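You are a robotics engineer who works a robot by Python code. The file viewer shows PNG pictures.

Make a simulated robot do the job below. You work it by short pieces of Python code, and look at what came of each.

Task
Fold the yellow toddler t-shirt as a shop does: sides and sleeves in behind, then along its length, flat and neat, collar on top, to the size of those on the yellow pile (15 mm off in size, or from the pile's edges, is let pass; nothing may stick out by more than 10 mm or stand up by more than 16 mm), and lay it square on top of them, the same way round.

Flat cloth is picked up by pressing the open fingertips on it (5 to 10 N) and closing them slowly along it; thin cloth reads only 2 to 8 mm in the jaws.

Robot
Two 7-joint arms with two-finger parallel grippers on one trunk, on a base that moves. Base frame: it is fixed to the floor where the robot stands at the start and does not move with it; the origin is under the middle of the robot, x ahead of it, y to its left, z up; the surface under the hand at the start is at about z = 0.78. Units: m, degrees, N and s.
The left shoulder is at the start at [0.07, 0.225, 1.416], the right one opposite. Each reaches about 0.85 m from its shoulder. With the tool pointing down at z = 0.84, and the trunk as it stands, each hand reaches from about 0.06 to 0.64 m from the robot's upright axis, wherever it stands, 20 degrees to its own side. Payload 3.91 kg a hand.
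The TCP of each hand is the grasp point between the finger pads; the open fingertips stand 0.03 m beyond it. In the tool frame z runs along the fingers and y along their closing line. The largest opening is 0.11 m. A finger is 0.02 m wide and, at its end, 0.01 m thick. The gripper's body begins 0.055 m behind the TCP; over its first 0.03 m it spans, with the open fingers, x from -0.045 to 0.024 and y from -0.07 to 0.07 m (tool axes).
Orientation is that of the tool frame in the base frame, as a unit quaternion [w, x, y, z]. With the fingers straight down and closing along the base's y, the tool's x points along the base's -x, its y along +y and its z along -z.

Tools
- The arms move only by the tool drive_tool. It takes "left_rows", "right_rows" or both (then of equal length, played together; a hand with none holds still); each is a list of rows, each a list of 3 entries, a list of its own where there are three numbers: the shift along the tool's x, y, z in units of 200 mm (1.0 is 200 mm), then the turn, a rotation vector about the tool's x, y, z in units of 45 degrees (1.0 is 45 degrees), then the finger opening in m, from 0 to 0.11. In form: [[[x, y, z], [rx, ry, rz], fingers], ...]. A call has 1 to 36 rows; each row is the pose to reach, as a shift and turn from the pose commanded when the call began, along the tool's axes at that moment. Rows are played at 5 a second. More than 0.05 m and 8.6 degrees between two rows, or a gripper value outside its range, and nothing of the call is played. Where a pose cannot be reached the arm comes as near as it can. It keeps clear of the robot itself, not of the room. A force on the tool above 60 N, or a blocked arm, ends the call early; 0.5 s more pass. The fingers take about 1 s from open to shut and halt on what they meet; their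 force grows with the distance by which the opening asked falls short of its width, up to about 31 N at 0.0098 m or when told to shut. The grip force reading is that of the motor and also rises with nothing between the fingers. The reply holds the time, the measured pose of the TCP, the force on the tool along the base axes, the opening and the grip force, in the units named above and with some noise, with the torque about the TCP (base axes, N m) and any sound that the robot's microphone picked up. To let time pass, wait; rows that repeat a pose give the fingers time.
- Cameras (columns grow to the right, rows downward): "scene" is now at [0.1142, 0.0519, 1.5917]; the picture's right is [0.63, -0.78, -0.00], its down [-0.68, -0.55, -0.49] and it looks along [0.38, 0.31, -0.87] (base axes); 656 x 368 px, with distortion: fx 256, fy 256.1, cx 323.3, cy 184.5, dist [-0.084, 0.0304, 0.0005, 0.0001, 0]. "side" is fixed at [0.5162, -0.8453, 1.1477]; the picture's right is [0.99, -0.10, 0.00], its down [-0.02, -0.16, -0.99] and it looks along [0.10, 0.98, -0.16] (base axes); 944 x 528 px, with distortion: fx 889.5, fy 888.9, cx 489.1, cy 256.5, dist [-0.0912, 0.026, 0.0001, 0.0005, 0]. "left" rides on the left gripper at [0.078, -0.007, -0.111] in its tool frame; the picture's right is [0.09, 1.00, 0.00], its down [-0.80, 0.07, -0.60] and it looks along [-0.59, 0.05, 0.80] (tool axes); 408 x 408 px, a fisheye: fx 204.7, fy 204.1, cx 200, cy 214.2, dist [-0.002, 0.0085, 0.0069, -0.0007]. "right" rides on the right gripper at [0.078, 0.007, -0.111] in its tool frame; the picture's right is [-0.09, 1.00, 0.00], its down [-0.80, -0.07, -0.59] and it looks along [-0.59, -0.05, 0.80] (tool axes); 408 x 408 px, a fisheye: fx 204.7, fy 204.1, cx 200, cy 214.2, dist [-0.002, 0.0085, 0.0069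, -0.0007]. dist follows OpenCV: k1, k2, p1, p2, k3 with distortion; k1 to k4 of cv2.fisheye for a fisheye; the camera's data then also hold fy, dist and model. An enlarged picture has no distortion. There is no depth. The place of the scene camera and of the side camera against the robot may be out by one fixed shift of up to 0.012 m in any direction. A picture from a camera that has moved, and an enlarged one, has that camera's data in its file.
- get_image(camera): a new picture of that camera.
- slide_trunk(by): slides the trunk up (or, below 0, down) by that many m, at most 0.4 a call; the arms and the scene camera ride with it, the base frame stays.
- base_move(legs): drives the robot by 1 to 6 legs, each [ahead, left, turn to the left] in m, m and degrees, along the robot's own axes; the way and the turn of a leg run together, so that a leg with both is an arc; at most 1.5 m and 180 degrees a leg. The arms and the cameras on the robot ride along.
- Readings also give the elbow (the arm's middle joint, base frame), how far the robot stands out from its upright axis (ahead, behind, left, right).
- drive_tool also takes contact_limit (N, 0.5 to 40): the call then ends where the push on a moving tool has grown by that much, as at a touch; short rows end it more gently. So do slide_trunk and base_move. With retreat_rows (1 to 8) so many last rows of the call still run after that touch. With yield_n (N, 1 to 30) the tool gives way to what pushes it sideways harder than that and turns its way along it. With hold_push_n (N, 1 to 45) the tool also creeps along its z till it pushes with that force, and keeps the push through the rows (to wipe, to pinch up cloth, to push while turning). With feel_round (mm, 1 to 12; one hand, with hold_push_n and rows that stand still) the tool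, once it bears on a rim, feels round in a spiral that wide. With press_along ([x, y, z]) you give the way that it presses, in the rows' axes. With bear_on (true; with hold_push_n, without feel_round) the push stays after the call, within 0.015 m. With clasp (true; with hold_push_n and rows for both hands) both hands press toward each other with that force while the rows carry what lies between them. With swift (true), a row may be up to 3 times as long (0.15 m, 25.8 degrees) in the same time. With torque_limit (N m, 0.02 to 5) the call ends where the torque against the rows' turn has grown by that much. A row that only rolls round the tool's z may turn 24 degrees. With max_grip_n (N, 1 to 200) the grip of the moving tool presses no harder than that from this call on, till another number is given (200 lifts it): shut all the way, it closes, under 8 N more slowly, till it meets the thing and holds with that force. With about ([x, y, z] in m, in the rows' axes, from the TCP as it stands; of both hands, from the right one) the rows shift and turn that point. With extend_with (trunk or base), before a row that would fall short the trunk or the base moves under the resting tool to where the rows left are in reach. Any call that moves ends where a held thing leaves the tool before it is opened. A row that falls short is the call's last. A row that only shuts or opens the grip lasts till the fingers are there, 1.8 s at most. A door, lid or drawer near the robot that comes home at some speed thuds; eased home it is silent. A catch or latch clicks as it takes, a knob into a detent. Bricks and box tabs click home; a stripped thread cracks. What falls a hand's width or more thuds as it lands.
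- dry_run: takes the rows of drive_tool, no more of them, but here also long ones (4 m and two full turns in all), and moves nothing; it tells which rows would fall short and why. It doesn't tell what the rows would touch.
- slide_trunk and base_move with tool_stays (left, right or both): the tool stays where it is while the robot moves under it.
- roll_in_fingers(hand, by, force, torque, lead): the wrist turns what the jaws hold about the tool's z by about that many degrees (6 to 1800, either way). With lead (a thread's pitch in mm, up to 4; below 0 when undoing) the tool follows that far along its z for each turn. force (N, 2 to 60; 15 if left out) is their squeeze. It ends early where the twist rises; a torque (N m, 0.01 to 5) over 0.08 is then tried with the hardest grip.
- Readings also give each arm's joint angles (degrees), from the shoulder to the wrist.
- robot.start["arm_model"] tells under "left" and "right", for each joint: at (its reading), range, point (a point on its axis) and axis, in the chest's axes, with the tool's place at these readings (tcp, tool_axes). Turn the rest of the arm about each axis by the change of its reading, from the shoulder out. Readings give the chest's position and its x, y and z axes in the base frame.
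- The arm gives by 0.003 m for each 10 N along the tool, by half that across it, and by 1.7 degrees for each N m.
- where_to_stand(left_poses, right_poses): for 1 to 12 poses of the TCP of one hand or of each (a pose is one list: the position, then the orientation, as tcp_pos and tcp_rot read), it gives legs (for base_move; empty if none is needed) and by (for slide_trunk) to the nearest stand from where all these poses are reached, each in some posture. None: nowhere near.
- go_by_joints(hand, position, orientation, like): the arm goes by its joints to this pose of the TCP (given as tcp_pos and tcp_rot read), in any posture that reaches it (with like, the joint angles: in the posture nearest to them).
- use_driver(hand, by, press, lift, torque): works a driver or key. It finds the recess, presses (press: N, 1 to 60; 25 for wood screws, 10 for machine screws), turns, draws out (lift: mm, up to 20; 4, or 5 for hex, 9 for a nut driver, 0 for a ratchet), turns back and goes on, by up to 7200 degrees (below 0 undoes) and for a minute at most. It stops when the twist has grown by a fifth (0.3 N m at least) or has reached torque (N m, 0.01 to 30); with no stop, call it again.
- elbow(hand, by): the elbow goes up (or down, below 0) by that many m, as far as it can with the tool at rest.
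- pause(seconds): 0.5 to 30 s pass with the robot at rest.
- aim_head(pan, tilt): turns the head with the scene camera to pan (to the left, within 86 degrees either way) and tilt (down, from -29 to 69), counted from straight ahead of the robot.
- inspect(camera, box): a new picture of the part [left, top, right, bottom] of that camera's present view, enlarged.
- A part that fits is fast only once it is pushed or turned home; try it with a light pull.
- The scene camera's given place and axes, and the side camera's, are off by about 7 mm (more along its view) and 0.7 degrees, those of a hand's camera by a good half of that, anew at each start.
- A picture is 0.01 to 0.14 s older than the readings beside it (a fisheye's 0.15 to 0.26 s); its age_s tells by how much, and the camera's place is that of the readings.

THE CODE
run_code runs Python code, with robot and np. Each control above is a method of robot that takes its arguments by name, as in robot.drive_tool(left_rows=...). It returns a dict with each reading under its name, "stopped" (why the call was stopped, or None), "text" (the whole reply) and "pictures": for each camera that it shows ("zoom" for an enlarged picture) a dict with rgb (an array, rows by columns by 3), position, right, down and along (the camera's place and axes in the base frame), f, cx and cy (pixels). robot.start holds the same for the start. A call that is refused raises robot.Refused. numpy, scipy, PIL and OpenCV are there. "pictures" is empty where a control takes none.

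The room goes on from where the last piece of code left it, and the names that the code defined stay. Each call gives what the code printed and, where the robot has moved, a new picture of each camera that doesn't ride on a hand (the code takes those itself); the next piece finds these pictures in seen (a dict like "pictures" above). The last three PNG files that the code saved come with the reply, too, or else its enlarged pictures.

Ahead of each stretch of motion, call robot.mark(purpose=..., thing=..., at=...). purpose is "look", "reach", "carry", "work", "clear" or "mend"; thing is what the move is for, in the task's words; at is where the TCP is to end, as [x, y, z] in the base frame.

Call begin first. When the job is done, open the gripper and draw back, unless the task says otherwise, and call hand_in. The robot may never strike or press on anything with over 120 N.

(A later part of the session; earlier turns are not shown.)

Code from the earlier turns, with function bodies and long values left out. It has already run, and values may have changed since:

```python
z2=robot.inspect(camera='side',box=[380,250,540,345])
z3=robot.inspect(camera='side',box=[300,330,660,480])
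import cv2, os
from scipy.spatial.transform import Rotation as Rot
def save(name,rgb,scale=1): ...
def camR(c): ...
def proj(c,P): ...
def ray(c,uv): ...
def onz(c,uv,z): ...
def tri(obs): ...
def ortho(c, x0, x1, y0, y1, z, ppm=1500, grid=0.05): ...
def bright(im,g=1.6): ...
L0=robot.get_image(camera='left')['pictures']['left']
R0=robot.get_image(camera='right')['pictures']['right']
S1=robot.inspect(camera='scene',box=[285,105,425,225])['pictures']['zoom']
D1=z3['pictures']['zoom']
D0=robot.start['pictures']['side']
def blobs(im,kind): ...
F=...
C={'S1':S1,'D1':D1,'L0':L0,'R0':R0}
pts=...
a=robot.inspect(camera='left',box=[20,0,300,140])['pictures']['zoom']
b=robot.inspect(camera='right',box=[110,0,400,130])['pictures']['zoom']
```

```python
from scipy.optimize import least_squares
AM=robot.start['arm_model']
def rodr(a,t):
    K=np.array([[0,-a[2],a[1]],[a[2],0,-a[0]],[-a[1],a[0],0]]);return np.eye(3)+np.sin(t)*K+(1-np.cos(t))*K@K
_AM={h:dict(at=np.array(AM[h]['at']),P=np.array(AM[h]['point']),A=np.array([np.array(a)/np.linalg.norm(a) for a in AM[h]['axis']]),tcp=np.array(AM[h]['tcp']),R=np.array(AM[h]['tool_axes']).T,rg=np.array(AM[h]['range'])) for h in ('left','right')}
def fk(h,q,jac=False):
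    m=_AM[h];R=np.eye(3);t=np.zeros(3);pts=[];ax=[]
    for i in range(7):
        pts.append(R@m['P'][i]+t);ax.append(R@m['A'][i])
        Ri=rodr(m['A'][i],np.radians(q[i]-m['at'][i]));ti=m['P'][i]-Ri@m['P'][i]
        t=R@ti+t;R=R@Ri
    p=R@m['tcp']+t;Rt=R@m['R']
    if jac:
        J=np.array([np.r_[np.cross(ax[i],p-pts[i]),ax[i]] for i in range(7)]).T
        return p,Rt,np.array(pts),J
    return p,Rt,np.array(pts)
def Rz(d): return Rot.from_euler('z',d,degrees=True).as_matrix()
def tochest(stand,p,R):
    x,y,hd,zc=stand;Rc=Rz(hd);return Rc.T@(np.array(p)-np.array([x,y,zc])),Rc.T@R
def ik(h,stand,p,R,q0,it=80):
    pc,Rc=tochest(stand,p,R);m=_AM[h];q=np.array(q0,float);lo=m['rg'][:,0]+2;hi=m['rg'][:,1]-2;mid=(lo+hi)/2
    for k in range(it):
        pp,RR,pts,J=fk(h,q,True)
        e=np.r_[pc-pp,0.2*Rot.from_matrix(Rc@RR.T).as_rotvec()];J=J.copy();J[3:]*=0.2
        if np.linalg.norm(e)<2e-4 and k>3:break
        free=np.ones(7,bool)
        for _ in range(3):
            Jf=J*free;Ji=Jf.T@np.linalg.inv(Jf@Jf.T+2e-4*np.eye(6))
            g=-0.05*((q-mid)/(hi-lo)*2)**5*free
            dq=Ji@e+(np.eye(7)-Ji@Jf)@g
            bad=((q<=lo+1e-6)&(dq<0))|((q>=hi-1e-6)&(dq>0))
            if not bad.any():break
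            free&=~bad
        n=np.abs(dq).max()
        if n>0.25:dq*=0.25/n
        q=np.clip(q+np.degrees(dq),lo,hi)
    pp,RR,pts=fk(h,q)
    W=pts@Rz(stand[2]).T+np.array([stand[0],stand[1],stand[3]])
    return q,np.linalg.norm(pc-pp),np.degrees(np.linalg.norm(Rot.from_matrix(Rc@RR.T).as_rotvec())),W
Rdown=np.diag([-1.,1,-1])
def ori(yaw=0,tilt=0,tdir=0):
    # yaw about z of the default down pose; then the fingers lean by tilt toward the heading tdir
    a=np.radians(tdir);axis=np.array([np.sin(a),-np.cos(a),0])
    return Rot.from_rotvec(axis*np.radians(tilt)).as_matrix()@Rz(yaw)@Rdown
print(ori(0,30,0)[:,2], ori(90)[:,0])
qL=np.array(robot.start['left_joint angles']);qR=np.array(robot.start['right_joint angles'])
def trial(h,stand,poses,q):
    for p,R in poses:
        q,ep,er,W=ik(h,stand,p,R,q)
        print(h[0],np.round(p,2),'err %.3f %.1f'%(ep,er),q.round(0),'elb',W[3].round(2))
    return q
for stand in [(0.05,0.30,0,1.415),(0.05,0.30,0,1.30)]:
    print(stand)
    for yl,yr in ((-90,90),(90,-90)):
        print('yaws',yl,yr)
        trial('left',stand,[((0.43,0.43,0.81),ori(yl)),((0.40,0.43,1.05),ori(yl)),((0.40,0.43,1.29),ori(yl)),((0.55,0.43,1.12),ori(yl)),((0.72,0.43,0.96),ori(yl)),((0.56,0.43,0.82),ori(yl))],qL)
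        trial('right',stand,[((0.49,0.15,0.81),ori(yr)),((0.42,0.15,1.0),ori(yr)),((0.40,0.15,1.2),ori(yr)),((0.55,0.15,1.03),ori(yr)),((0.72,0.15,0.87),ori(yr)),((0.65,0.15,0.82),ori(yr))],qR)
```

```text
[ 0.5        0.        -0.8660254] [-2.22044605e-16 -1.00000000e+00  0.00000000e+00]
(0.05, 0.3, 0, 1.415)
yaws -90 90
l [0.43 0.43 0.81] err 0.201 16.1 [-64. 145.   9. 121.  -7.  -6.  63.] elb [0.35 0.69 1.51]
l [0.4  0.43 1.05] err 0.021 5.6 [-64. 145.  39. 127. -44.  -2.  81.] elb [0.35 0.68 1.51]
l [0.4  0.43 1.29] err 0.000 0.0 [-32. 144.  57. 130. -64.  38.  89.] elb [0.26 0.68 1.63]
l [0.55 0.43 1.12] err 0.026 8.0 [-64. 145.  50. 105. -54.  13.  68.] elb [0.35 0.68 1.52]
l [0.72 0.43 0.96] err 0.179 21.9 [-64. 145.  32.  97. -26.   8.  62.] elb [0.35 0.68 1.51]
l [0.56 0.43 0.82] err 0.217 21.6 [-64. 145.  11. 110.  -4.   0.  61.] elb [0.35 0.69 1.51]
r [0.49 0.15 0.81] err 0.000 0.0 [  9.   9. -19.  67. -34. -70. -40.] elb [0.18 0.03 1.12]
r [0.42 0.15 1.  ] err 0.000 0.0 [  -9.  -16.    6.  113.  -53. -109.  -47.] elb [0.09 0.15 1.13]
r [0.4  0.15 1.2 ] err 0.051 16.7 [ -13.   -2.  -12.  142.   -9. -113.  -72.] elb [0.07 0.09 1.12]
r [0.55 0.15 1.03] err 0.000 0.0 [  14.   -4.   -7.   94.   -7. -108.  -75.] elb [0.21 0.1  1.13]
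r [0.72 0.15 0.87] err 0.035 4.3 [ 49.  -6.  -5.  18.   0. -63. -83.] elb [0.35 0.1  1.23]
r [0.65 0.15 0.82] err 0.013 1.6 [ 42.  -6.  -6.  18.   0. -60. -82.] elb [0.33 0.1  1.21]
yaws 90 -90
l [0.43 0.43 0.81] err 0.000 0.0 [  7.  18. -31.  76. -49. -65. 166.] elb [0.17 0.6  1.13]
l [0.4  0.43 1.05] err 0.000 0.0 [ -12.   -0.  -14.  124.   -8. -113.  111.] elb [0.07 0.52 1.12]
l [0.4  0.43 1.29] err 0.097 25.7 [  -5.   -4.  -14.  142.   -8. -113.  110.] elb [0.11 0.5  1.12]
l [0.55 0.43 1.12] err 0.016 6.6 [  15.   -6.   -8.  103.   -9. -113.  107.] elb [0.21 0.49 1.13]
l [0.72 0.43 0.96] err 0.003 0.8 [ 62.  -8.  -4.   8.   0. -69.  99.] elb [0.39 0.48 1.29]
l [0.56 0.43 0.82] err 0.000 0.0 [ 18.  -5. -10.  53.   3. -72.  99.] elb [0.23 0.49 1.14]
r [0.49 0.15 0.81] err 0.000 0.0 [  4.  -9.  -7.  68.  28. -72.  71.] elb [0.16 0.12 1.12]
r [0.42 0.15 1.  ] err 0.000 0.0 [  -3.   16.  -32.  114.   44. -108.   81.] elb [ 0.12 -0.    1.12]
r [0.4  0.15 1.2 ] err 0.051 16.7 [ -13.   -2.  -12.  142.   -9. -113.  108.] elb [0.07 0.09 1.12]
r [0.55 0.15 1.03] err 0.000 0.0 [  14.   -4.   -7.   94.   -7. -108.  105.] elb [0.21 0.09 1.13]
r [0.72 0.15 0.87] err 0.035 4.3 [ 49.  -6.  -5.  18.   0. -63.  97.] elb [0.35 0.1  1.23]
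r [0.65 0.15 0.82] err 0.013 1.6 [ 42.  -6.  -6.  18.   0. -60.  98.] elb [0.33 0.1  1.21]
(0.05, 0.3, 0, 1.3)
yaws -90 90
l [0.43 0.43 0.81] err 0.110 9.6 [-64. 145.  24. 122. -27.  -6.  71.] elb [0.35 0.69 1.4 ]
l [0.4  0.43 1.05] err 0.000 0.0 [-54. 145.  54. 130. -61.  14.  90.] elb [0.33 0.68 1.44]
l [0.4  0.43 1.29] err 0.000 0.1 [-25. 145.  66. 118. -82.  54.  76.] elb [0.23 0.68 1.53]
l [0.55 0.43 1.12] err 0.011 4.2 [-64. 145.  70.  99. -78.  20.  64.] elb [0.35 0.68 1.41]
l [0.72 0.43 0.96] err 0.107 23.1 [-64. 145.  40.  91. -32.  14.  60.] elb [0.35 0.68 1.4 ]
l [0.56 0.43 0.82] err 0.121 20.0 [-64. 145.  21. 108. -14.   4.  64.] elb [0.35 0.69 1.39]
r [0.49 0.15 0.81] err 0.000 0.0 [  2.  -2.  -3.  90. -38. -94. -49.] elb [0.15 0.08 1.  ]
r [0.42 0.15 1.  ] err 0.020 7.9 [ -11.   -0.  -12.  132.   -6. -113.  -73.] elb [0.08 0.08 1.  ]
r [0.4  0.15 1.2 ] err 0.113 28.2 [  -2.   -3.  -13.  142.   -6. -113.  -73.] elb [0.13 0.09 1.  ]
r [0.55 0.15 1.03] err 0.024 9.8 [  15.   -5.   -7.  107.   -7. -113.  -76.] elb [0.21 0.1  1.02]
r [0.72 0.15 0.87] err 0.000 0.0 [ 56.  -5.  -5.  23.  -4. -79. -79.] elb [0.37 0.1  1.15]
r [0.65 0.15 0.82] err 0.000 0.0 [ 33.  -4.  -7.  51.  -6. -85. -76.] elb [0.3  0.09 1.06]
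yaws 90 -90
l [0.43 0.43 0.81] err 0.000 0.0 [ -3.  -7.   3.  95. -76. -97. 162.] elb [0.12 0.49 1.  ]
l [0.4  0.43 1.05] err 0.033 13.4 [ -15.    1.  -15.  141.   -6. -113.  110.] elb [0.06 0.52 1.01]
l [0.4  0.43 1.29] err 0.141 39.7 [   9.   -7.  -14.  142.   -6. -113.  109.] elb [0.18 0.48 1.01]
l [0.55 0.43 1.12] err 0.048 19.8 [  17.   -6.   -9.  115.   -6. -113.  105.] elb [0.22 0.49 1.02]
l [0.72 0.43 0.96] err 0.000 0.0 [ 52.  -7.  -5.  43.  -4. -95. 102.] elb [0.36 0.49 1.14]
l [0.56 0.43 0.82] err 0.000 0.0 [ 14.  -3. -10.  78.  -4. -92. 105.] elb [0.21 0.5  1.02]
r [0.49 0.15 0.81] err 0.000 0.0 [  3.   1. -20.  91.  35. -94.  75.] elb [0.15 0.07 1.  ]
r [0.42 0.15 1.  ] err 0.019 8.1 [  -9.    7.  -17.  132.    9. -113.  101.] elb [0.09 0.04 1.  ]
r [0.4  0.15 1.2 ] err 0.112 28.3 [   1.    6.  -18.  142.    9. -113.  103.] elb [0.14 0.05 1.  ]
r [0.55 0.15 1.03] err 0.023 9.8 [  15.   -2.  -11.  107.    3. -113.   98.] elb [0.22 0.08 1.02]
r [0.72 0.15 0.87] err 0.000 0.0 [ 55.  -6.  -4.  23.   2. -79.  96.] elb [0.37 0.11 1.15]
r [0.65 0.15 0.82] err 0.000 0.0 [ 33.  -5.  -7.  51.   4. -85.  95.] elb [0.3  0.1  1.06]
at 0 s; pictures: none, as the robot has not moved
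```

```python
def ikpath(h,stand,poses,q0,w=1.0):
    m=_AM[h];lo=m['rg'][:,0]+3;hi=m['rg'][:,1]-3;out=[];q=np.clip(np.array(q0,float),lo+.1,hi-.1)
    for p,R in poses:
        pc,Rc=tochest(stand,p,R);qp=q.copy()
        def f(x):
            pp,RR,pts=fk(h,x)
            return np.r_[(pc-pp)*100,20*Rot.from_matrix(Rc@RR.T).as_rotvec(),0.0006*w*(x-qp),0.03*((x-(lo+hi)/2)/(hi-lo)*2)**6]
        s=least_squares(f,q,bounds=(lo,hi),x_scale=10,max_nfev=60);q=np.clip(s.x,lo+.01,hi-.01)
        pp,RR,pts=fk(h,q);W=pts@Rz(stand[2]).T+np.array([stand[0],stand[1],stand[3]])
        out.append((q.copy(),np.linalg.norm(pc-pp),np.degrees(np.linalg.norm(Rot.from_matrix(Rc@RR.T).as_rotvec())),W))
    return out
def frame(o,hd):
    ev=np.array([np.cos(np.radians(hd)),np.sin(np.radians(hd)),0]);eu=np.array([ev[1],-ev[0],0])
    return lambda u,v,z: np.array([o[0],o[1],0])+u*eu+v*ev+np.array([0,0,z])
A0=frame((0.622,0.124),86);A1=frame((0.555,0.275),72);ZT=0.78
def tcp(tip,R): return tip-0.03*R[:,2]
def flipposes(yl,yr):
    Ls=[];Rs=[]
    for fr,hd,ul,zl,ur,zr,t in [(A0,86,-0.22,0,-0.135,0,0),(A0,86,-0.2,0.2,-0.17,0.12,25),(A1,72,-0.24,0.47,-0.24,0.385,45),(A1,72,-0.08,0.31,-0.08,0.225,35),(A1,72,0.11,0.14,0.10,0.055,30),(A1,72,-0.05,0.01,0.035,0.01,20)]:
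        Rl=ori(yl+hd-90,t,hd-90);Rr=ori(yr+hd-90,t,hd-90)
        Ls.append((tcp(fr(ul,0.29,ZT+zl),Rl),Rl));Rs.append((tcp(fr(ur,0.02,ZT+zr),Rr),Rr))
    return Ls,Rs
for stand in [(0.02,0.30,10,1.415),(-0.03,0.30,10,1.38)]:
  for yl,yr in ((90,90),(-90,-90)):
    print(stand,yl,yr)
    Ls,Rs=flipposes(yl,yr)
    for h,ps,q in (('left',Ls,[5,10,-10,75,0,-75,yl*1.1]),('right',Rs,[5,10,-10,75,0,-75,-yr*0.9])):
        for (p,R),(q,ep,er,W) in zip(ps,ikpath(h,stand,ps,q)):
            print(h[0],p.round(2),'err %.3f %.1f'%(ep,er),q.round(0),'elb',W[3].round(2))
```

```text
(0.02, 0.3, 10, 1.415) 90 90
l [0.42 0.43 0.81] err 0.000 0.0 [  5.  -2. -25.  68.  -1. -74. 102.] elb [0.09 0.52 1.12]
l [0.43 0.43 1.01] err 0.000 0.0 [ -5.  13. -34. 114.   6. -79. 107.] elb [0.03 0.59 1.12]
l [0.4  0.63 1.27] err 0.016 4.3 [  11.  -20.   18.  141.   24. -112.   22.] elb [0.14 0.45 1.14]
l [0.55 0.58 1.11] err 0.000 0.0 [ 16. -20.  10. 104.  29. -88.  23.] elb [0.16 0.45 1.15]
l [0.73 0.52 0.95] err 0.008 1.3 [ 59.  -8.  13.   7.   0. -37.  58.] elb [0.31 0.54 1.28]
l [0.59 0.57 0.82] err 0.000 0.0 [ 45. -18.  62.  29.  32. -32.  -8.] elb [0.27 0.49 1.22]
r [0.49 0.15 0.81] err 0.000 0.0 [  2.   0.  -0.  73.  -0. -74. -76.] elb [0.15 0.09 1.12]
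r [0.44 0.16 0.93] err 0.000 0.0 [-23.  15. -18. 112.  20. -65. -73.] elb [0.04 0.   1.14]
r [0.31 0.37 1.19] err 0.037 18.5 [  41.   23.  -86.  134.    0. -112.   16.] elb [0.33 0.02 1.2 ]
r [0.47 0.32 1.03] err 0.000 0.0 [ 28.  24. -68. 107.   0. -98.   2.] elb [0.28 0.01 1.17]
r [0.64 0.27 0.86] err 0.000 0.0 [ 35.  11. -56.  50.  -9. -56.  -4.] elb [0.31 0.08 1.18]
r [0.58 0.29 0.82] err 0.000 0.0 [ 30.   7. -50.  48. -15. -57.  -4.] elb [0.29 0.09 1.16]
(0.02, 0.3, 10, 1.415) -90 -90
l [0.42 0.43 0.81] err 0.000 0.0 [  5.  -3. -24.  68.   4. -74. -83.] elb [0.09 0.51 1.12]
l [0.43 0.43 1.01] err 0.000 0.0 [ -5.  13. -34. 114.  11. -79. -78.] elb [0.03 0.58 1.12]
l [0.4  0.63 1.27] err 0.016 4.3 [  11.  -20.   18.  141.   24. -112. -158.] elb [0.14 0.45 1.14]
l [0.55 0.58 1.11] err 0.000 0.0 [  16.  -20.   11.  104.   24.  -88. -154.] elb [0.16 0.45 1.15]
l [0.73 0.52 0.95] err 0.009 1.3 [  59.   -8.   13.    7.    0.  -37. -122.] elb [0.31 0.54 1.28]
l [0.59 0.57 0.82] err 0.011 2.2 [  50.   -6.   49.    5.   25.  -29. -169.] elb [0.28 0.55 1.23]
r [0.49 0.15 0.81] err 0.000 0.0 [  2.  -2.   1.  73.   8. -74.  96.] elb [0.15 0.1  1.12]
r [0.44 0.16 0.93] err 0.000 0.0 [-24.   3. -13. 112.  30. -62.  87.] elb [0.03 0.06 1.13]
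r [0.31 0.37 1.19] err 0.027 12.7 [-42. -20. -75. 127.  81.   3.  52.] elb [-0.07  0.17  1.21]
r [0.47 0.32 1.03] err 0.006 3.6 [ -6. -20. -37.  99.  81. -40.  62.] elb [0.09 0.2  1.14]
r [0.64 0.27 0.86] err 0.000 0.0 [ 25. -10. -18.  45.  34. -45. 108.] elb [0.25 0.17 1.16]
r [0.58 0.29 0.82] err 0.000 0.0 [ 21. -10. -20.  45.  27. -52. 116.] elb [0.24 0.16 1.15]
(-0.03, 0.3, 10, 1.38) 90 90
l [0.42 0.43 0.81] err 0.000 0.0 [ 13.  -5. -23.  64.  -2. -78. 101.] elb [0.08 0.51 1.09]
l [0.43 0.43 1.01] err 0.000 0.0 [  3.   6. -29. 109.   1. -85. 106.] elb [0.03 0.56 1.08]
l [0.4  0.63 1.27] err 0.011 5.4 [  21.  -20.   18.  135.   14. -112.   33.] elb [0.13 0.46 1.12]
l [0.55 0.58 1.11] err 0.000 0.0 [ 26. -17.  11.  96.  17. -90.  37.] elb [0.15 0.47 1.13]
l [0.73 0.52 0.95] err 0.032 4.9 [ 62.  -9.  12.   7.   0. -37.  61.] elb [0.27 0.54 1.26]
l [0.59 0.57 0.82] err 0.000 0.0 [ 45.  -8.  20.  19.   9. -45.  42.] elb [0.22 0.54 1.18]
r [0.49 0.15 0.81] err 0.000 0.0 [  9.   0.   1.  70.   0. -79. -77.] elb [0.14 0.1  1.09]
r [0.44 0.16 0.93] err 0.000 0.0 [-14.  14. -14. 111.  13. -72. -71.] elb [0.03 0.01 1.09]
r [0.31 0.37 1.19] err 0.035 17.4 [  40.   23.  -76.  133.    0. -112.    6.] elb [0.28 0.02 1.17]
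r [0.47 0.32 1.03] err 0.000 0.0 [ 29.  20. -58. 103.  -1. -98.  -7.] elb [0.23 0.03 1.13]
r [0.64 0.27 0.86] err 0.000 0.0 [ 40.   6. -48.  42.  -8. -56. -14.] elb [0.28 0.11 1.16]
r [0.58 0.29 0.82] err 0.000 0.0 [ 35.   4. -42.  42. -13. -58. -13.] elb [0.26 0.11 1.14]
(-0.03, 0.3, 10, 1.38) -90 -90
l [0.42 0.43 0.81] err 0.000 0.0 [ 12.  -7. -22.  64.   5. -78. -86.] elb [0.08 0.5  1.09]
l [0.43 0.43 1.01] err 0.000 0.0 [  3.   6. -31. 109.   9. -85. -81.] elb [0.03 0.56 1.08]
l [0.4  0.63 1.27] err 0.011 5.4 [  21.  -20.   18.  135.   14. -112. -147.] elb [0.13 0.46 1.12]
l [0.55 0.58 1.11] err 0.000 0.0 [  25.  -17.   12.   96.   12.  -90. -139.] elb [0.15 0.47 1.13]
l [0.73 0.52 0.95] err 0.032 4.9 [  62.   -9.   12.    7.    0.  -37. -119.] elb [0.27 0.54 1.26]
l [0.59 0.57 0.82] err 0.000 0.0 [  44.   -7.   17.   20.    6.  -45. -134.] elb [0.22 0.54 1.18]
r [0.49 0.15 0.81] err 0.000 0.0 [ 10.  -1.   1.  69.   9. -79.  95.] elb [0.14 0.11 1.09]
r [0.44 0.16 0.93] err 0.000 0.0 [-14.  -0. -11. 110.  39. -69.  75.] elb [0.02 0.08 1.08]
r [0.31 0.37 1.19] err 0.037 18.2 [-32. -20. -71. 129.  81.  -4.  48.] elb [-0.08  0.18  1.14]
r [0.47 0.32 1.03] err 0.011 6.0 [  3. -20. -33.  96.  81. -45.  59.] elb [0.09 0.2  1.1 ]
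r [0.64 0.27 0.86] err 0.000 0.0 [ 35. -11. -13.  36.  32. -45. 106.] elb [0.24 0.18 1.15]
r [0.58 0.29 0.82] err 0.000 0.0 [ 30. -11. -16.  39.  27. -53. 113.] elb [0.22 0.18 1.13]
at 0 s; pictures: none, as the robot has not moved
```

```python
SC=robot.start['pictures']['scene']
for uv in [(0,208),(35,215),(60,280),(20,300),(0,325),(70,280)]:
    print(uv,[onz(SC,uv,z)[0].round(2).tolist() for z in (0.0,0.4,0.78)])
t=robot.inspect(camera='scene',box=[0,160,200,360])['pictures']['zoom']
s=robot.inspect(camera='side',box=[0,270,340,528])['pictures']['zoom']
save('a.png',bright(t['rgb']));save('b.png',bright(s['rgb']))
save('c.png',bright(robot.inspect(camera='left',box=[60,0,340,110])['pictures']['zoom']['rgb']),2)
```

```text
(0, 208) [[-0.79, 2.3, 0.0], [-0.56, 1.74, 0.4], [-0.35, 1.2, 0.78]]
(35, 215) [[-0.66, 2.05, 0.0], [-0.47, 1.55, 0.4], [-0.28, 1.07, 0.78]]
(60, 280) [[-0.74, 1.46, 0.0], [-0.52, 1.11, 0.4], [-0.32, 0.77, 0.78]]
(20, 300) [[-0.93, 1.53, 0.0], [-0.67, 1.16, 0.4], [-0.42, 0.8, 0.78]]
(0, 325) [[-1.04, 1.47, 0.0], [-0.75, 1.11, 0.4], [-0.47, 0.77, 0.78]]
(70, 280) [[-0.7, 1.41, 0.0], [-0.49, 1.07, 0.4], [-0.3, 0.75, 0.78]]
at 0 s; pictures: a.png, b.png, c.png
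```

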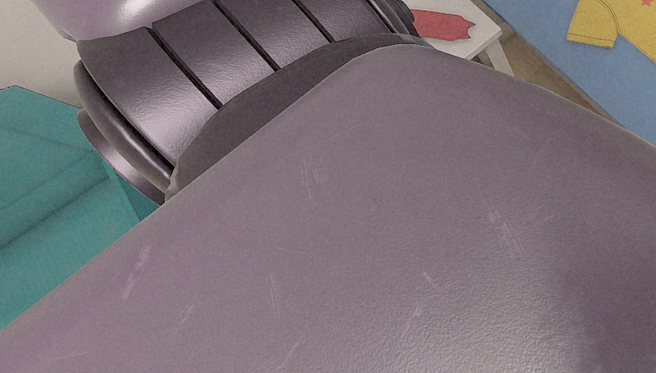

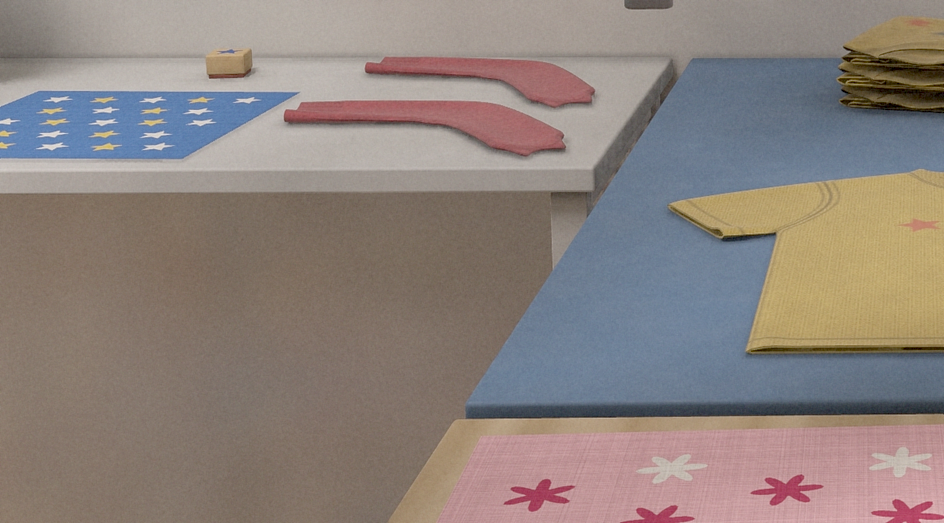

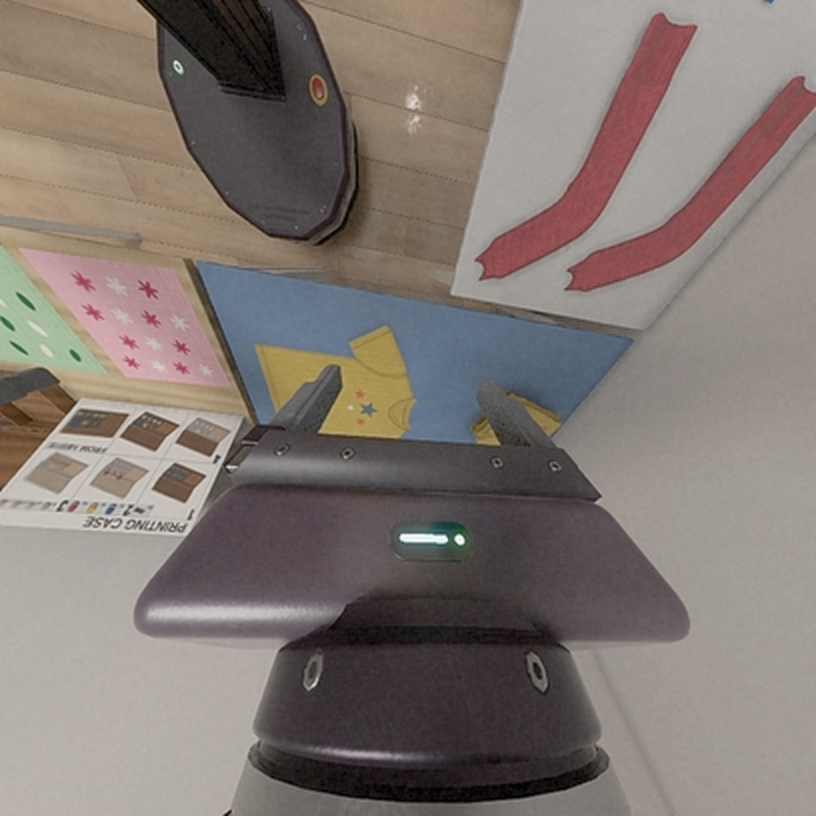

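```python
def show(r,keys=('left','right')):
    print('t',r.get('time'),'stopped:',r.get('stopped'))
    for h in keys:
        print(h,'pos',np.round(r[h+'_tcp_pos'],4),'rot',np.round(r[h+'_tcp_rot'],3),'F',r[h+'_contact_force'],'w',r[h+'_width'],'g',r[h+'_grasp_force'],'q',r[h+'_joint angles'])
    print('base',r['robot x, y, heading'],'chest',r['chest position'])
robot.mark(purpose='reach',thing='yellow toddler t-shirt',at=[0.44,0.30,1.05])
r=robot.base_move(legs=[[0.0,0.30,0]])
show(r);last=r
S2=robot.inspect(camera='scene',box=[330,100,520,280])['pictures']['zoom']
Sfull=robot.get_image(camera='scene')['pictures']['scene']
pc=proj(Sfull,[0.68,0.83,0.82])[0];print(pc)
P2=robot.inspect(camera='scene',box=[int(pc[0]-55),int(pc[1]-42),int(pc[0]+55),int(pc[1]+42)])['pictures']['zoom']
L1=robot.get_image(camera='left')['pictures']['left'];R1=robot.get_image(camera='right')['pictures']['right']
save('a.png',bright(P2['rgb'],1.3),2);save('b.png',np.hstack([L1['rgb'],R1['rgb']]),2);save('c.png',S2['rgb'],1.5)
```

```text
t 2.6 stopped: None
left pos [0.377  0.7835 1.1198] rot [-0.001  0.002  1.     0.   ] F [-1.9, 0.5, -0.4] w 0.1099 g 0.1 q [-10.6, 104.3, -7.1, 104.8, -69.1, 9.1, 107.0]
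right pos [0.4439 0.2954 1.0481] rot [-0.002  0.003  1.     0.   ] F [-1.1, -0.3, -0.1] w 0.1099 g 0.0 q [11.9, -6.2, -31.2, 97.8, 2.7, -111.2, 29.3]
base [0.003, 0.2977, 0.2] chest [0.0046, 0.3005, 1.4153]
[318.38696463 119.96455174]
at 3 s; pictures: scene, side, a.png, b.png, c.png
```

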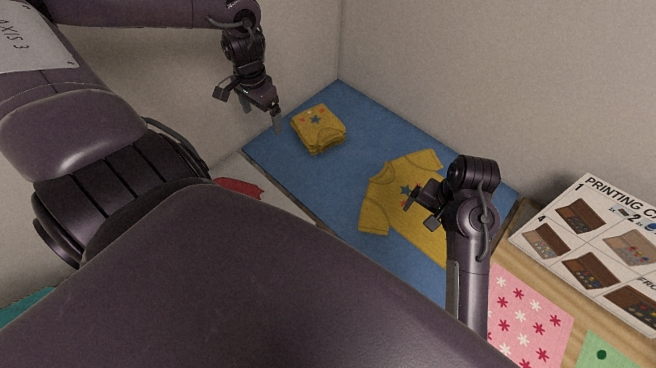

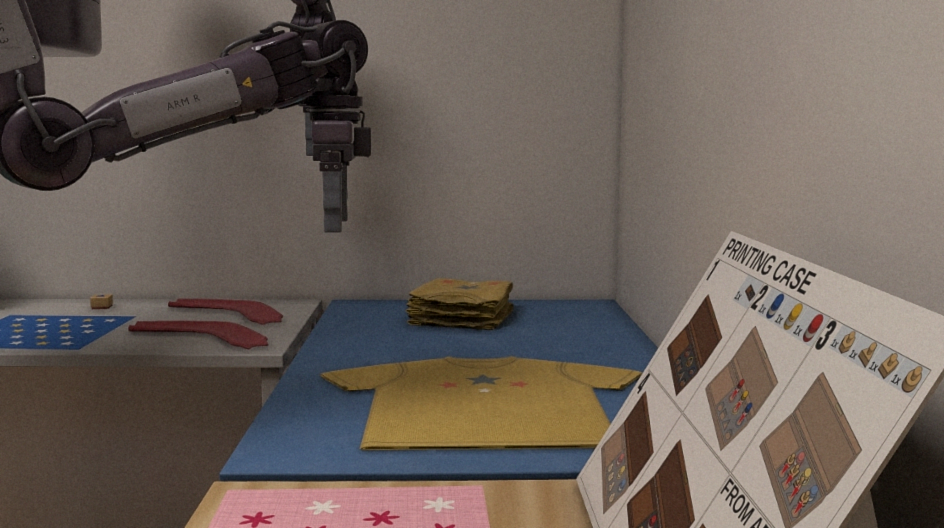

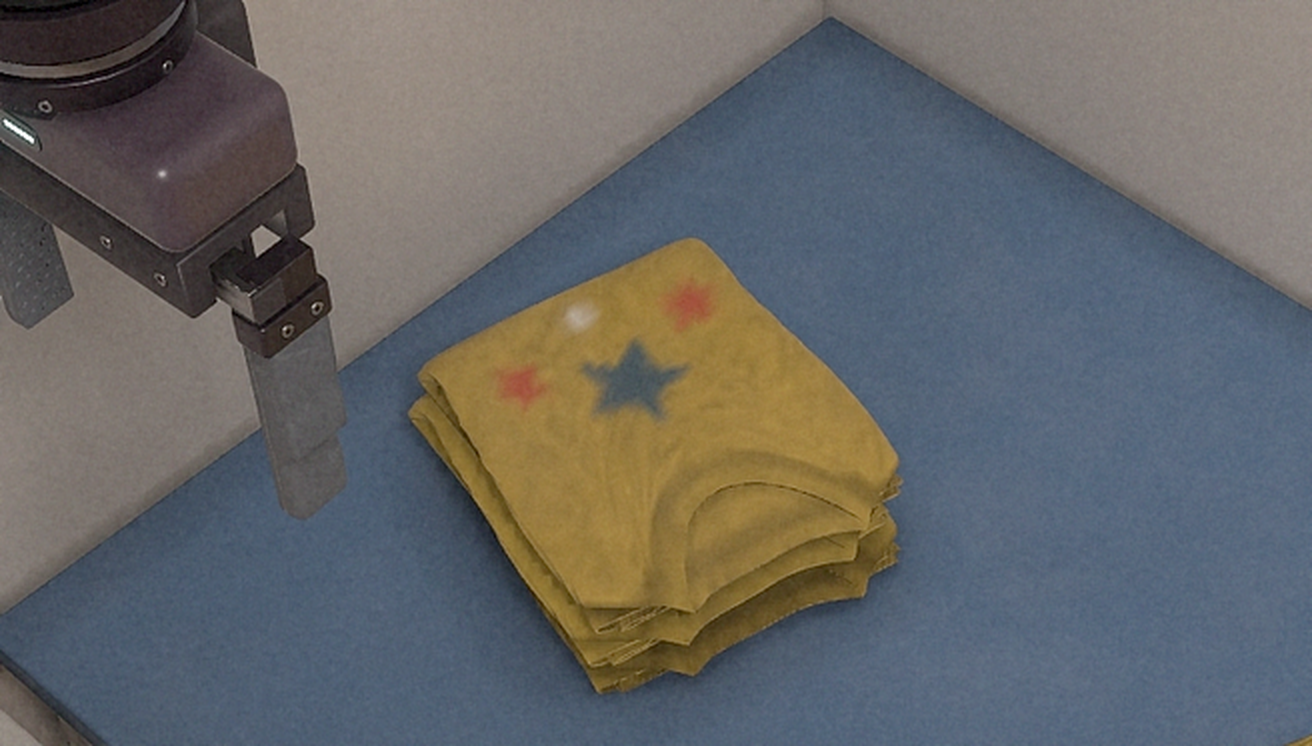

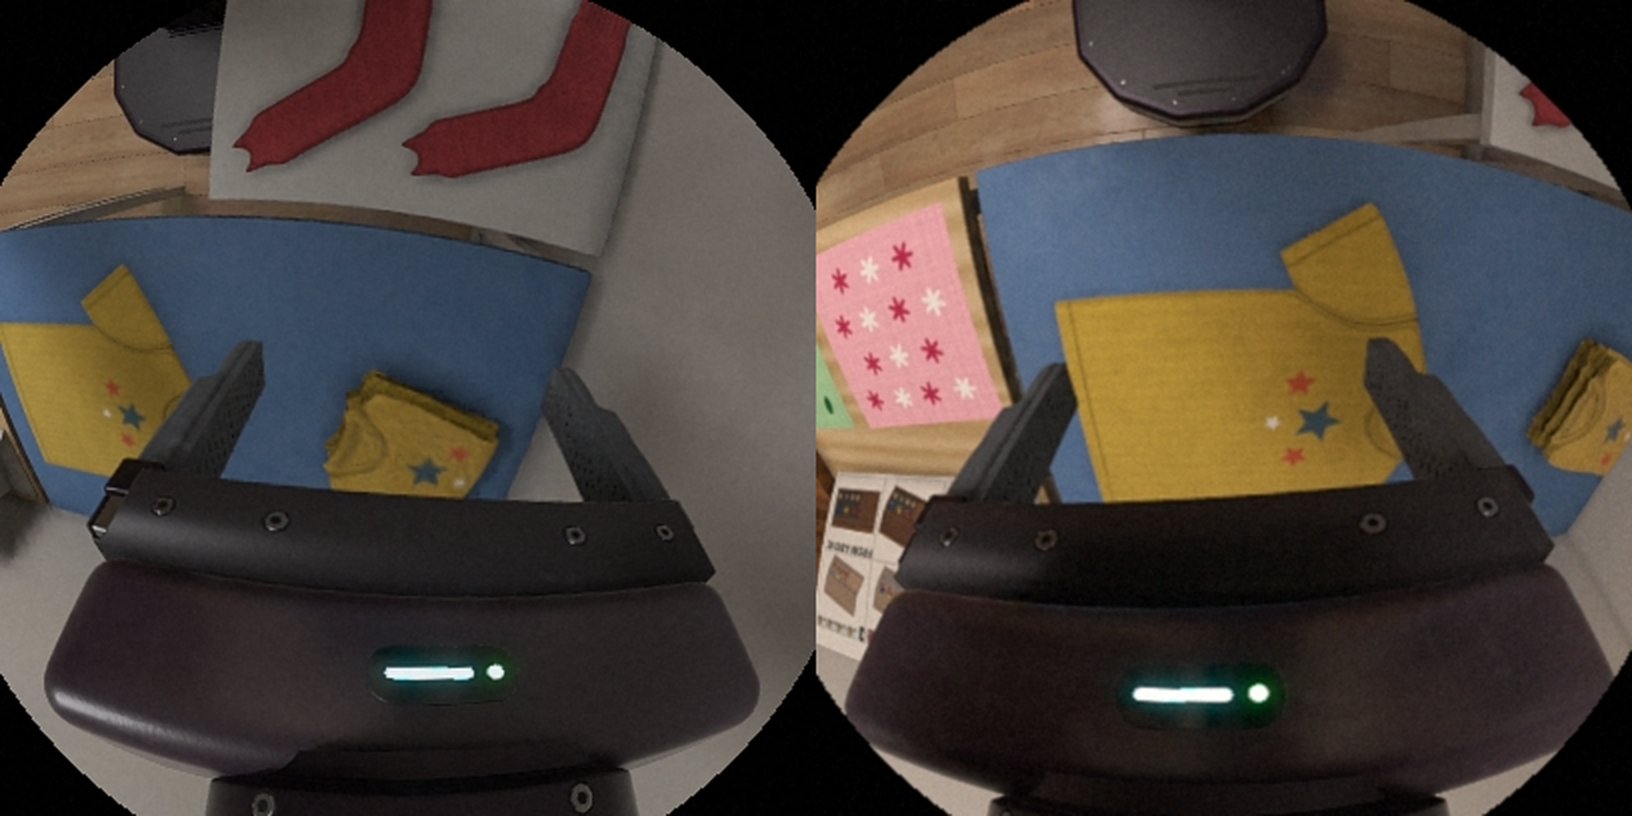

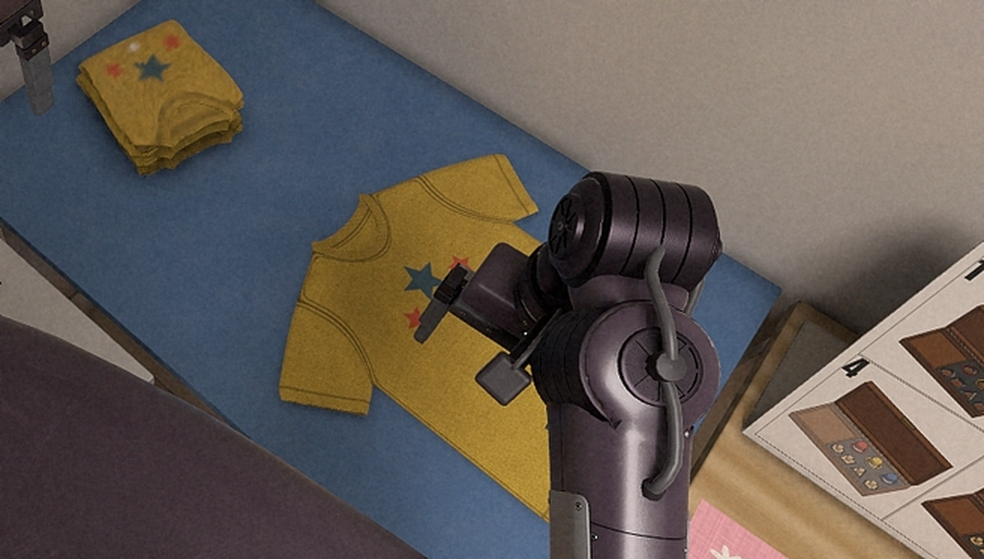

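```python
def cen(c,uv,rad,kind):
    im=c['rgb'].astype(float);u,v=uv
    for _ in range(3):
        x0,x1=int(max(u-rad,0)),int(u+rad)+2;y0,y1=int(max(v-rad*asp,0)),int(v+rad*asp)+2
        w=im[y0:y1,x0:x1];r,g,b=w[...,0],w[...,1],w[...,2];s=r+g+b+1
        f={'red':(r-g)/s,'blue':(b-r)/s,'white':b/s}[kind]
        bg=np.median(f);m=np.clip(f-bg-0.3*(f.max()-bg),0,0.4*(f.max()-bg))
        Y,X=np.mgrid[y0:y1,x0:x1];u,v=(m*X).sum()/m.sum(),(m*Y).sum()/m.sum()
    return (round(u,2),round(v,2))
D2=z2['pictures']['zoom']
C.update(S2=S2,P2=P2,L1=L1,R1=R1,D2=D2)
OBS=[]
def add(name,cam,uv,sig=None): OBS.append((name,cam,tuple(uv),sig))
asp=1
for cam,pts_,rad in [('S1',{'redN':(275,169),'redF':(323.5,124),'white':(316,158.5),'blue':(287,137)},15),
   ('L0',{'redN':(149,199),'redF':(149.5,228),'white':(139.5,213.5),'blue':(157.5,215.5)},6),
   ('R0',{'redN':(354.7,187),'redF':(343,218.7),'white':(341,203.3),'blue':(355,203.5)},5),
   ('L1',{'redN':(56,193.5),'redF':(63.5,220),'white':(53,206),'blue':(65.5,207.5),'predN':(229.5,227),'pblue':(213,235.5)},4),
   ('R1',{'redN':(241.5,191.5),'redF':(238.5,228),'white':(228,211),'blue':(250,210.5),'pblue':(398.5,215)},7),
   ('P2',{'predN':(260,192),'predF':(344,152),'pwhite':(290,158),'pblue':(316,192)},18)]:
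    for k,uv in pts_.items():
        kind='red' if 'red' in k else 'blue' if 'blue' in k else 'white'
        rr=rad*(1.5 if kind=='blue' and cam not in('L1','R0','L0') else 1.15 if kind=='blue' else 0.7 if kind=='white' else 1)
        if cam=='R1' and k=='pblue': rr=4
        p=cen(C[cam],uv,rr,kind);add(k,cam,p);print(cam,k,uv,p)
asp=0.35
for cam,pts_ in [('D1',{'redN':((391,206.5),34),'redF':((576,204.5),34),'white':((484.3,220.7),22),'blue':((482,193),50)}),('D2',{'predN':((402,174),45),'predF':((660,184),45),'pblue':((515,204),70)})]:
    for k,(uv,rad) in pts_.items():
        kind='red' if 'red' in k else 'blue' if 'blue' in k else 'white'
        p=cen(C[cam],uv,rad,kind);add(k,cam,p);print(cam,k,uv,p)
asp=1
def px(p,s): return ((p[0]+.5)/s-.5,(p[1]+.5)/s-.5)
for k,cam,uv in [('hemN','S1',px((565,517),1.5)),('hemN','D1',(158,377)),('hemN','L0',px((129,315),2)),('hemN','R0',px((548,275),2)),('hemN','R1',px((1056-816,302),2)),
  ('slvN','S1',px((206,353),1.5)),('slvN','D1',(54,181)),('slvN','L0',px((358,261),2)),('slvN','R0',px((784,236),2)),('slvN','R1',px((1373-816,203),2)),('slvN','L1',px((125,264),2)),('slvN','S2',px((279,399),1.5)),
  ('slvNb','S1',px((324,374),1.5)),('slvNb','L0',px((280,298),2)),('slvNb','R1',px((1281-816,254),2)),('slvNb','L1',px((81,302),2)),('slvNb','S2',px((368,414),1.5)),
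  ('neckN','S1',px((281,156),1.5)),('neckN','S2',px((312,244),1.5)),('neckN','D1',(389,132)),('neckN','L0',px((418,410),2)),
  ('neckF','S1',px((362,94),1.5)),('neckF','S2',px((361,194),1.5)),('neckF','D1',(557,132)),('neckF','L0',px((405,471),2)),
  ('tblFR','S1',px((936,219),1.5)),('tblFR','S2',px((781,289),1.5)),
  ('tblFL','P2',px((831,16),2)),('tblFL','D0',(615,300)),
  ('tblNL','L1',px((591,271),2)),('tblNL','L0',px((753,321),2)),('tblNL','D0',(331,300)),
  ('tblNR','R0',px((486,117),2)),('tblNR','L0',px((82,210),2)),('tblNR','R1',px((976-816,171),2)),('tblNR','D0',(220,474))]:
    add(k,cam,uv)
C['D0']=D0
def grp(n): return {'S':'scene','P':'scene','D':'side','L':'left','R':'right'}[n[0]]
CAL={g:np.zeros(6) for g in ('scene','side','left','right')}
def fix(c,g,par=None):
    p=CAL[g] if par is None else par
    R=camR(c);c2=dict(c);c2['position']=np.array(c['position'])+R.T@p[:3]
    R2=Rot.from_rotvec(p[3:]).as_matrix()@R;c2['right'],c2['down'],c2['along']=R2;return c2
KNOWN={};ZK={}
def bundle():
    names=sorted({o[0] for o in OBS if o[0] not in KNOWN});gs=list(CAL)
    P0=[]
    for n in names:
        ob=[(C[o[1]],o[2]) for o in OBS if o[0]==n];P0.append(tri(ob)[0] if len(ob)>1 else onz(*ob[0],0.78)[0])
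    def f(x):
        par={g:x[6*i:6*i+6] for i,g in enumerate(gs)};P=dict(zip(names,x[24:].reshape(-1,3)));P.update(KNOWN)
        cc={n:fix(C[n],grp(n),par[grp(n)]) for n in {o[1] for o in OBS}};res=[]
        for n,cam,uv,sig in OBS:
            s=sig or (0.5 if cam[0] in 'LR' else max(0.6,C[cam]['f']*0.0012))
            res+=list((proj(cc[cam],P[n])[0]-uv)/s)
        for g in gs:
            k=1 if g in('scene','side') else 0.55
            res+=list(par[g][:3]/(0.007*k))+list(par[g][3:]/(np.radians(0.5)*k))
        for n,(z,s) in ZK.items():
            if n in P: res.append((P[n][2]-z)/s)
        fl=[P[n][2] for n in ('redN','redF','white','blue','hemN','slvN','slvNb','neckN','neckF')];m=np.mean(fl)
        res+=[(z-m)/0.001 for z in fl]+[(P[n][2]-m+0.003)/0.0015 for n in P if n.startswith('tbl')]
        return np.array(res)
    s=least_squares(f,np.r_[np.zeros(24),np.ravel(P0)],loss='soft_l1',x_scale=0.005)
    for i,g in enumerate(gs): CAL[g]=s.x[6*i:6*i+6];print(g,(CAL[g][:3]*1000).round(1),np.degrees(CAL[g][3:]).round(2))
    P=dict(zip(names,s.x[24:].reshape(-1,3)))
    for n in names: print(n,P[n].round(4))
    rr=s.fun[:2*len(OBS)].reshape(-1,2);print('rms',np.sqrt((rr**2).mean()),[(o[0],o[1],e.round(1).tolist()) for o,e in zip(OBS,rr) if np.abs(e).max()>2])
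    return P
PTS=bundle()
```

```text
S1 redN (275, 169) (np.float64(274.93), np.float64(169.42))
S1 redF (323.5, 124) (np.float64(323.41), np.float64(124.01))
S1 white (316, 158.5) (np.float64(315.84), np.float64(158.14))
S1 blue (287, 137) (np.float64(286.4), np.float64(136.55))
L0 redN (149, 199) (np.float64(149.02), np.float64(199.34))
L0 redF (149.5, 228) (np.float64(149.34), np.float64(228.05))
L0 white (139.5, 213.5) (np.float64(139.46), np.float64(213.27))
L0 blue (157.5, 215.5) (np.float64(157.22), np.float64(215.42))
R0 redN (354.7, 187) (np.float64(354.89), np.float64(186.65))
R0 redF (343, 218.7) (np.float64(343.08), np.float64(218.29))
R0 white (341, 203.3) (np.float64(341.32), np.float64(203.13))
R0 blue (355, 203.5) (np.float64(355.0), np.float64(203.21))
L1 redN (56, 193.5) (np.float64(55.88), np.float64(193.56))
L1 redF (63.5, 220) (np.float64(63.55), np.float64(219.62))
L1 white (53, 206) (np.float64(53.1), np.float64(206.2))
L1 blue (65.5, 207.5) (np.float64(65.45), np.float64(207.92))
L1 predN (229.5, 227) (np.float64(229.1), np.float64(226.58))
L1 pblue (213, 235.5) (np.float64(212.91), np.float64(235.97))
R1 redN (241.5, 191.5) (np.float64(241.52), np.float64(191.17))
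R1 redF (238.5, 228) (np.float64(238.52), np.float64(227.55))
R1 white (228, 211) (np.float64(227.83), np.float64(210.87))
R1 blue (250, 210.5) (np.float64(250.0), np.float64(210.31))
R1 pblue (398.5, 215) (np.float64(398.66), np.float64(214.73))
P2 predN (260, 192) (np.float64(260.3), np.float64(192.37))
P2 predF (344, 152) (np.float64(344.88), np.float64(151.72))
P2 pwhite (290, 158) (np.float64(278.39), np.float64(137.67))
P2 pblue (316, 192) (np.float64(316.42), np.float64(190.39))
D1 redN (391, 206.5) (np.float64(390.79), np.float64(206.64))
D1 redF (576, 204.5) (np.float64(573.69), np.float64(204.37))
D1 white (484.3, 220.7) (np.float64(484.47), np.float64(220.73))
D1 blue (482, 193) (np.float64(480.89), np.float64(193.4))
D2 predN (402, 174) (np.float64(403.01), np.float64(173.86))
D2 predF (660, 184) (np.float64(658.88), np.float64(183.66))
D2 pblue (515, 204) (np.float64(517.82), np.float64(202.94))
scene [-10.   -0.8 -17.9] [ 0.35 -0.1   0.87]
side [-2.3 -8.7 11.9] [-0.39 -0.14  0.1 ]
left [-4.4  0.4  0.6] [-0.06 -0.09  0.14]
right [-0.  -0.8  5.1] [0.04 0.1  0.19]
blue [0.6345 0.3892 0.7897]
hemN [0.4696 0.1349 0.7886]
neckF [0.6947 0.5181 0.7891]
neckN [0.5913 0.5249 0.7892]
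pblue [0.6499 0.8365 0.8412]
predF [0.7004 0.845  0.8462]
predN [0.6115 0.8715 0.8465]
pwhite [0.7931 1.0202 0.6879]
redF [0.6824 0.3644 0.7897]
redN [0.5839 0.3687 0.7897]
slvN [0.4003 0.4382 0.7891]
slvNb [0.4475 0.3513 0.7897]
tblFL [0.9684 0.9646 0.7855]
tblFR [0.909  0.045  0.7859]
tblNL [0.3773 1.0007 0.7868]
tblNR [0.3231 0.0807 0.7853]
white [0.6316 0.3393 0.7898]
rms 0.460943664171017 [('neckN', 'L0', [-0.2, 2.6]), ('neckF', 'S1', [-2.0, -0.4])]
at 3 s; pictures: none, as the robot has not moved
```

```python
OBS=[o for o in OBS if o[0]!='pwhite']
P2c=fix(P2,'scene');S1c=fix(S1,'scene')
save('a.png',np.hstack([bright(ortho(P2c,0.50,0.80,0.68,0.98,0.843,ppm=2500,grid=0.02),1.3),bright(ortho(fix(L1,'left'),0.50,0.80,0.68,0.98,0.843,ppm=2500,grid=0.02),1.3)]))
save('b.png',ortho(S1c,0.36,0.90,0.08,0.56,0.789,ppm=2000))
for k,v in pts.items(): print(k,onz(S1c,px(v,1.5),0.789)[0].round(4))
D2c=fix(D2,'side')
for nm,a,b in [('top near shoulder',(578,604),(192,242)),('top far shoulder',(900,465),(692,278)),('top neckN',(693,610),(289,267)),('top neckF',(868,528),(563,292)),('top fold N',(418,374),(335,160)),('top fold F',(700,238),(762,182)),('bot hem N',(598,692),(188,403))]:
    P,res=tri([(P2c,px(a,2)),(D2c,b)]);print(nm,P.round(4),np.round(res,4))
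```

```text
hemN [0.4696 0.1342 0.789 ]
hemF [0.765  0.1169 0.789 ]
pitN [0.4821 0.3641 0.789 ]
pitF [0.7827 0.3443 0.789 ]
slvNb [0.4472 0.3507 0.789 ]
slvNt [0.401  0.4373 0.789 ]
slvFb [0.8183 0.3277 0.789 ]
slvFt [0.874  0.4042 0.789 ]
shN [0.5128 0.4923 0.789 ]
shF [0.7659 0.475  0.789 ]
neckN [0.5928 0.5248 0.789 ]
neckF [0.696  0.5157 0.789 ]
tblF [0.9065 0.044  0.789 ]
top near shoulder [0.5354 0.7713 0.8422] [0.0002 0.0002]
top far shoulder [0.6947 0.7147 0.837 ] [0.0024 0.0024]
top neckN [0.566  0.7317 0.8409] [0.0005 0.0005]
top neckF [0.6533 0.7028 0.837 ] [0.0001 0.0001]
top fold N [0.5889 0.9155 0.8432] [0.0007 0.0007]
top fold F [0.7406 0.8724 0.8411] [0.0005 0.0005]
bot hem N [0.5333 0.7602 0.7899] [0.0003 0.0003]
at 3 s; pictures: a.png, b.png
```

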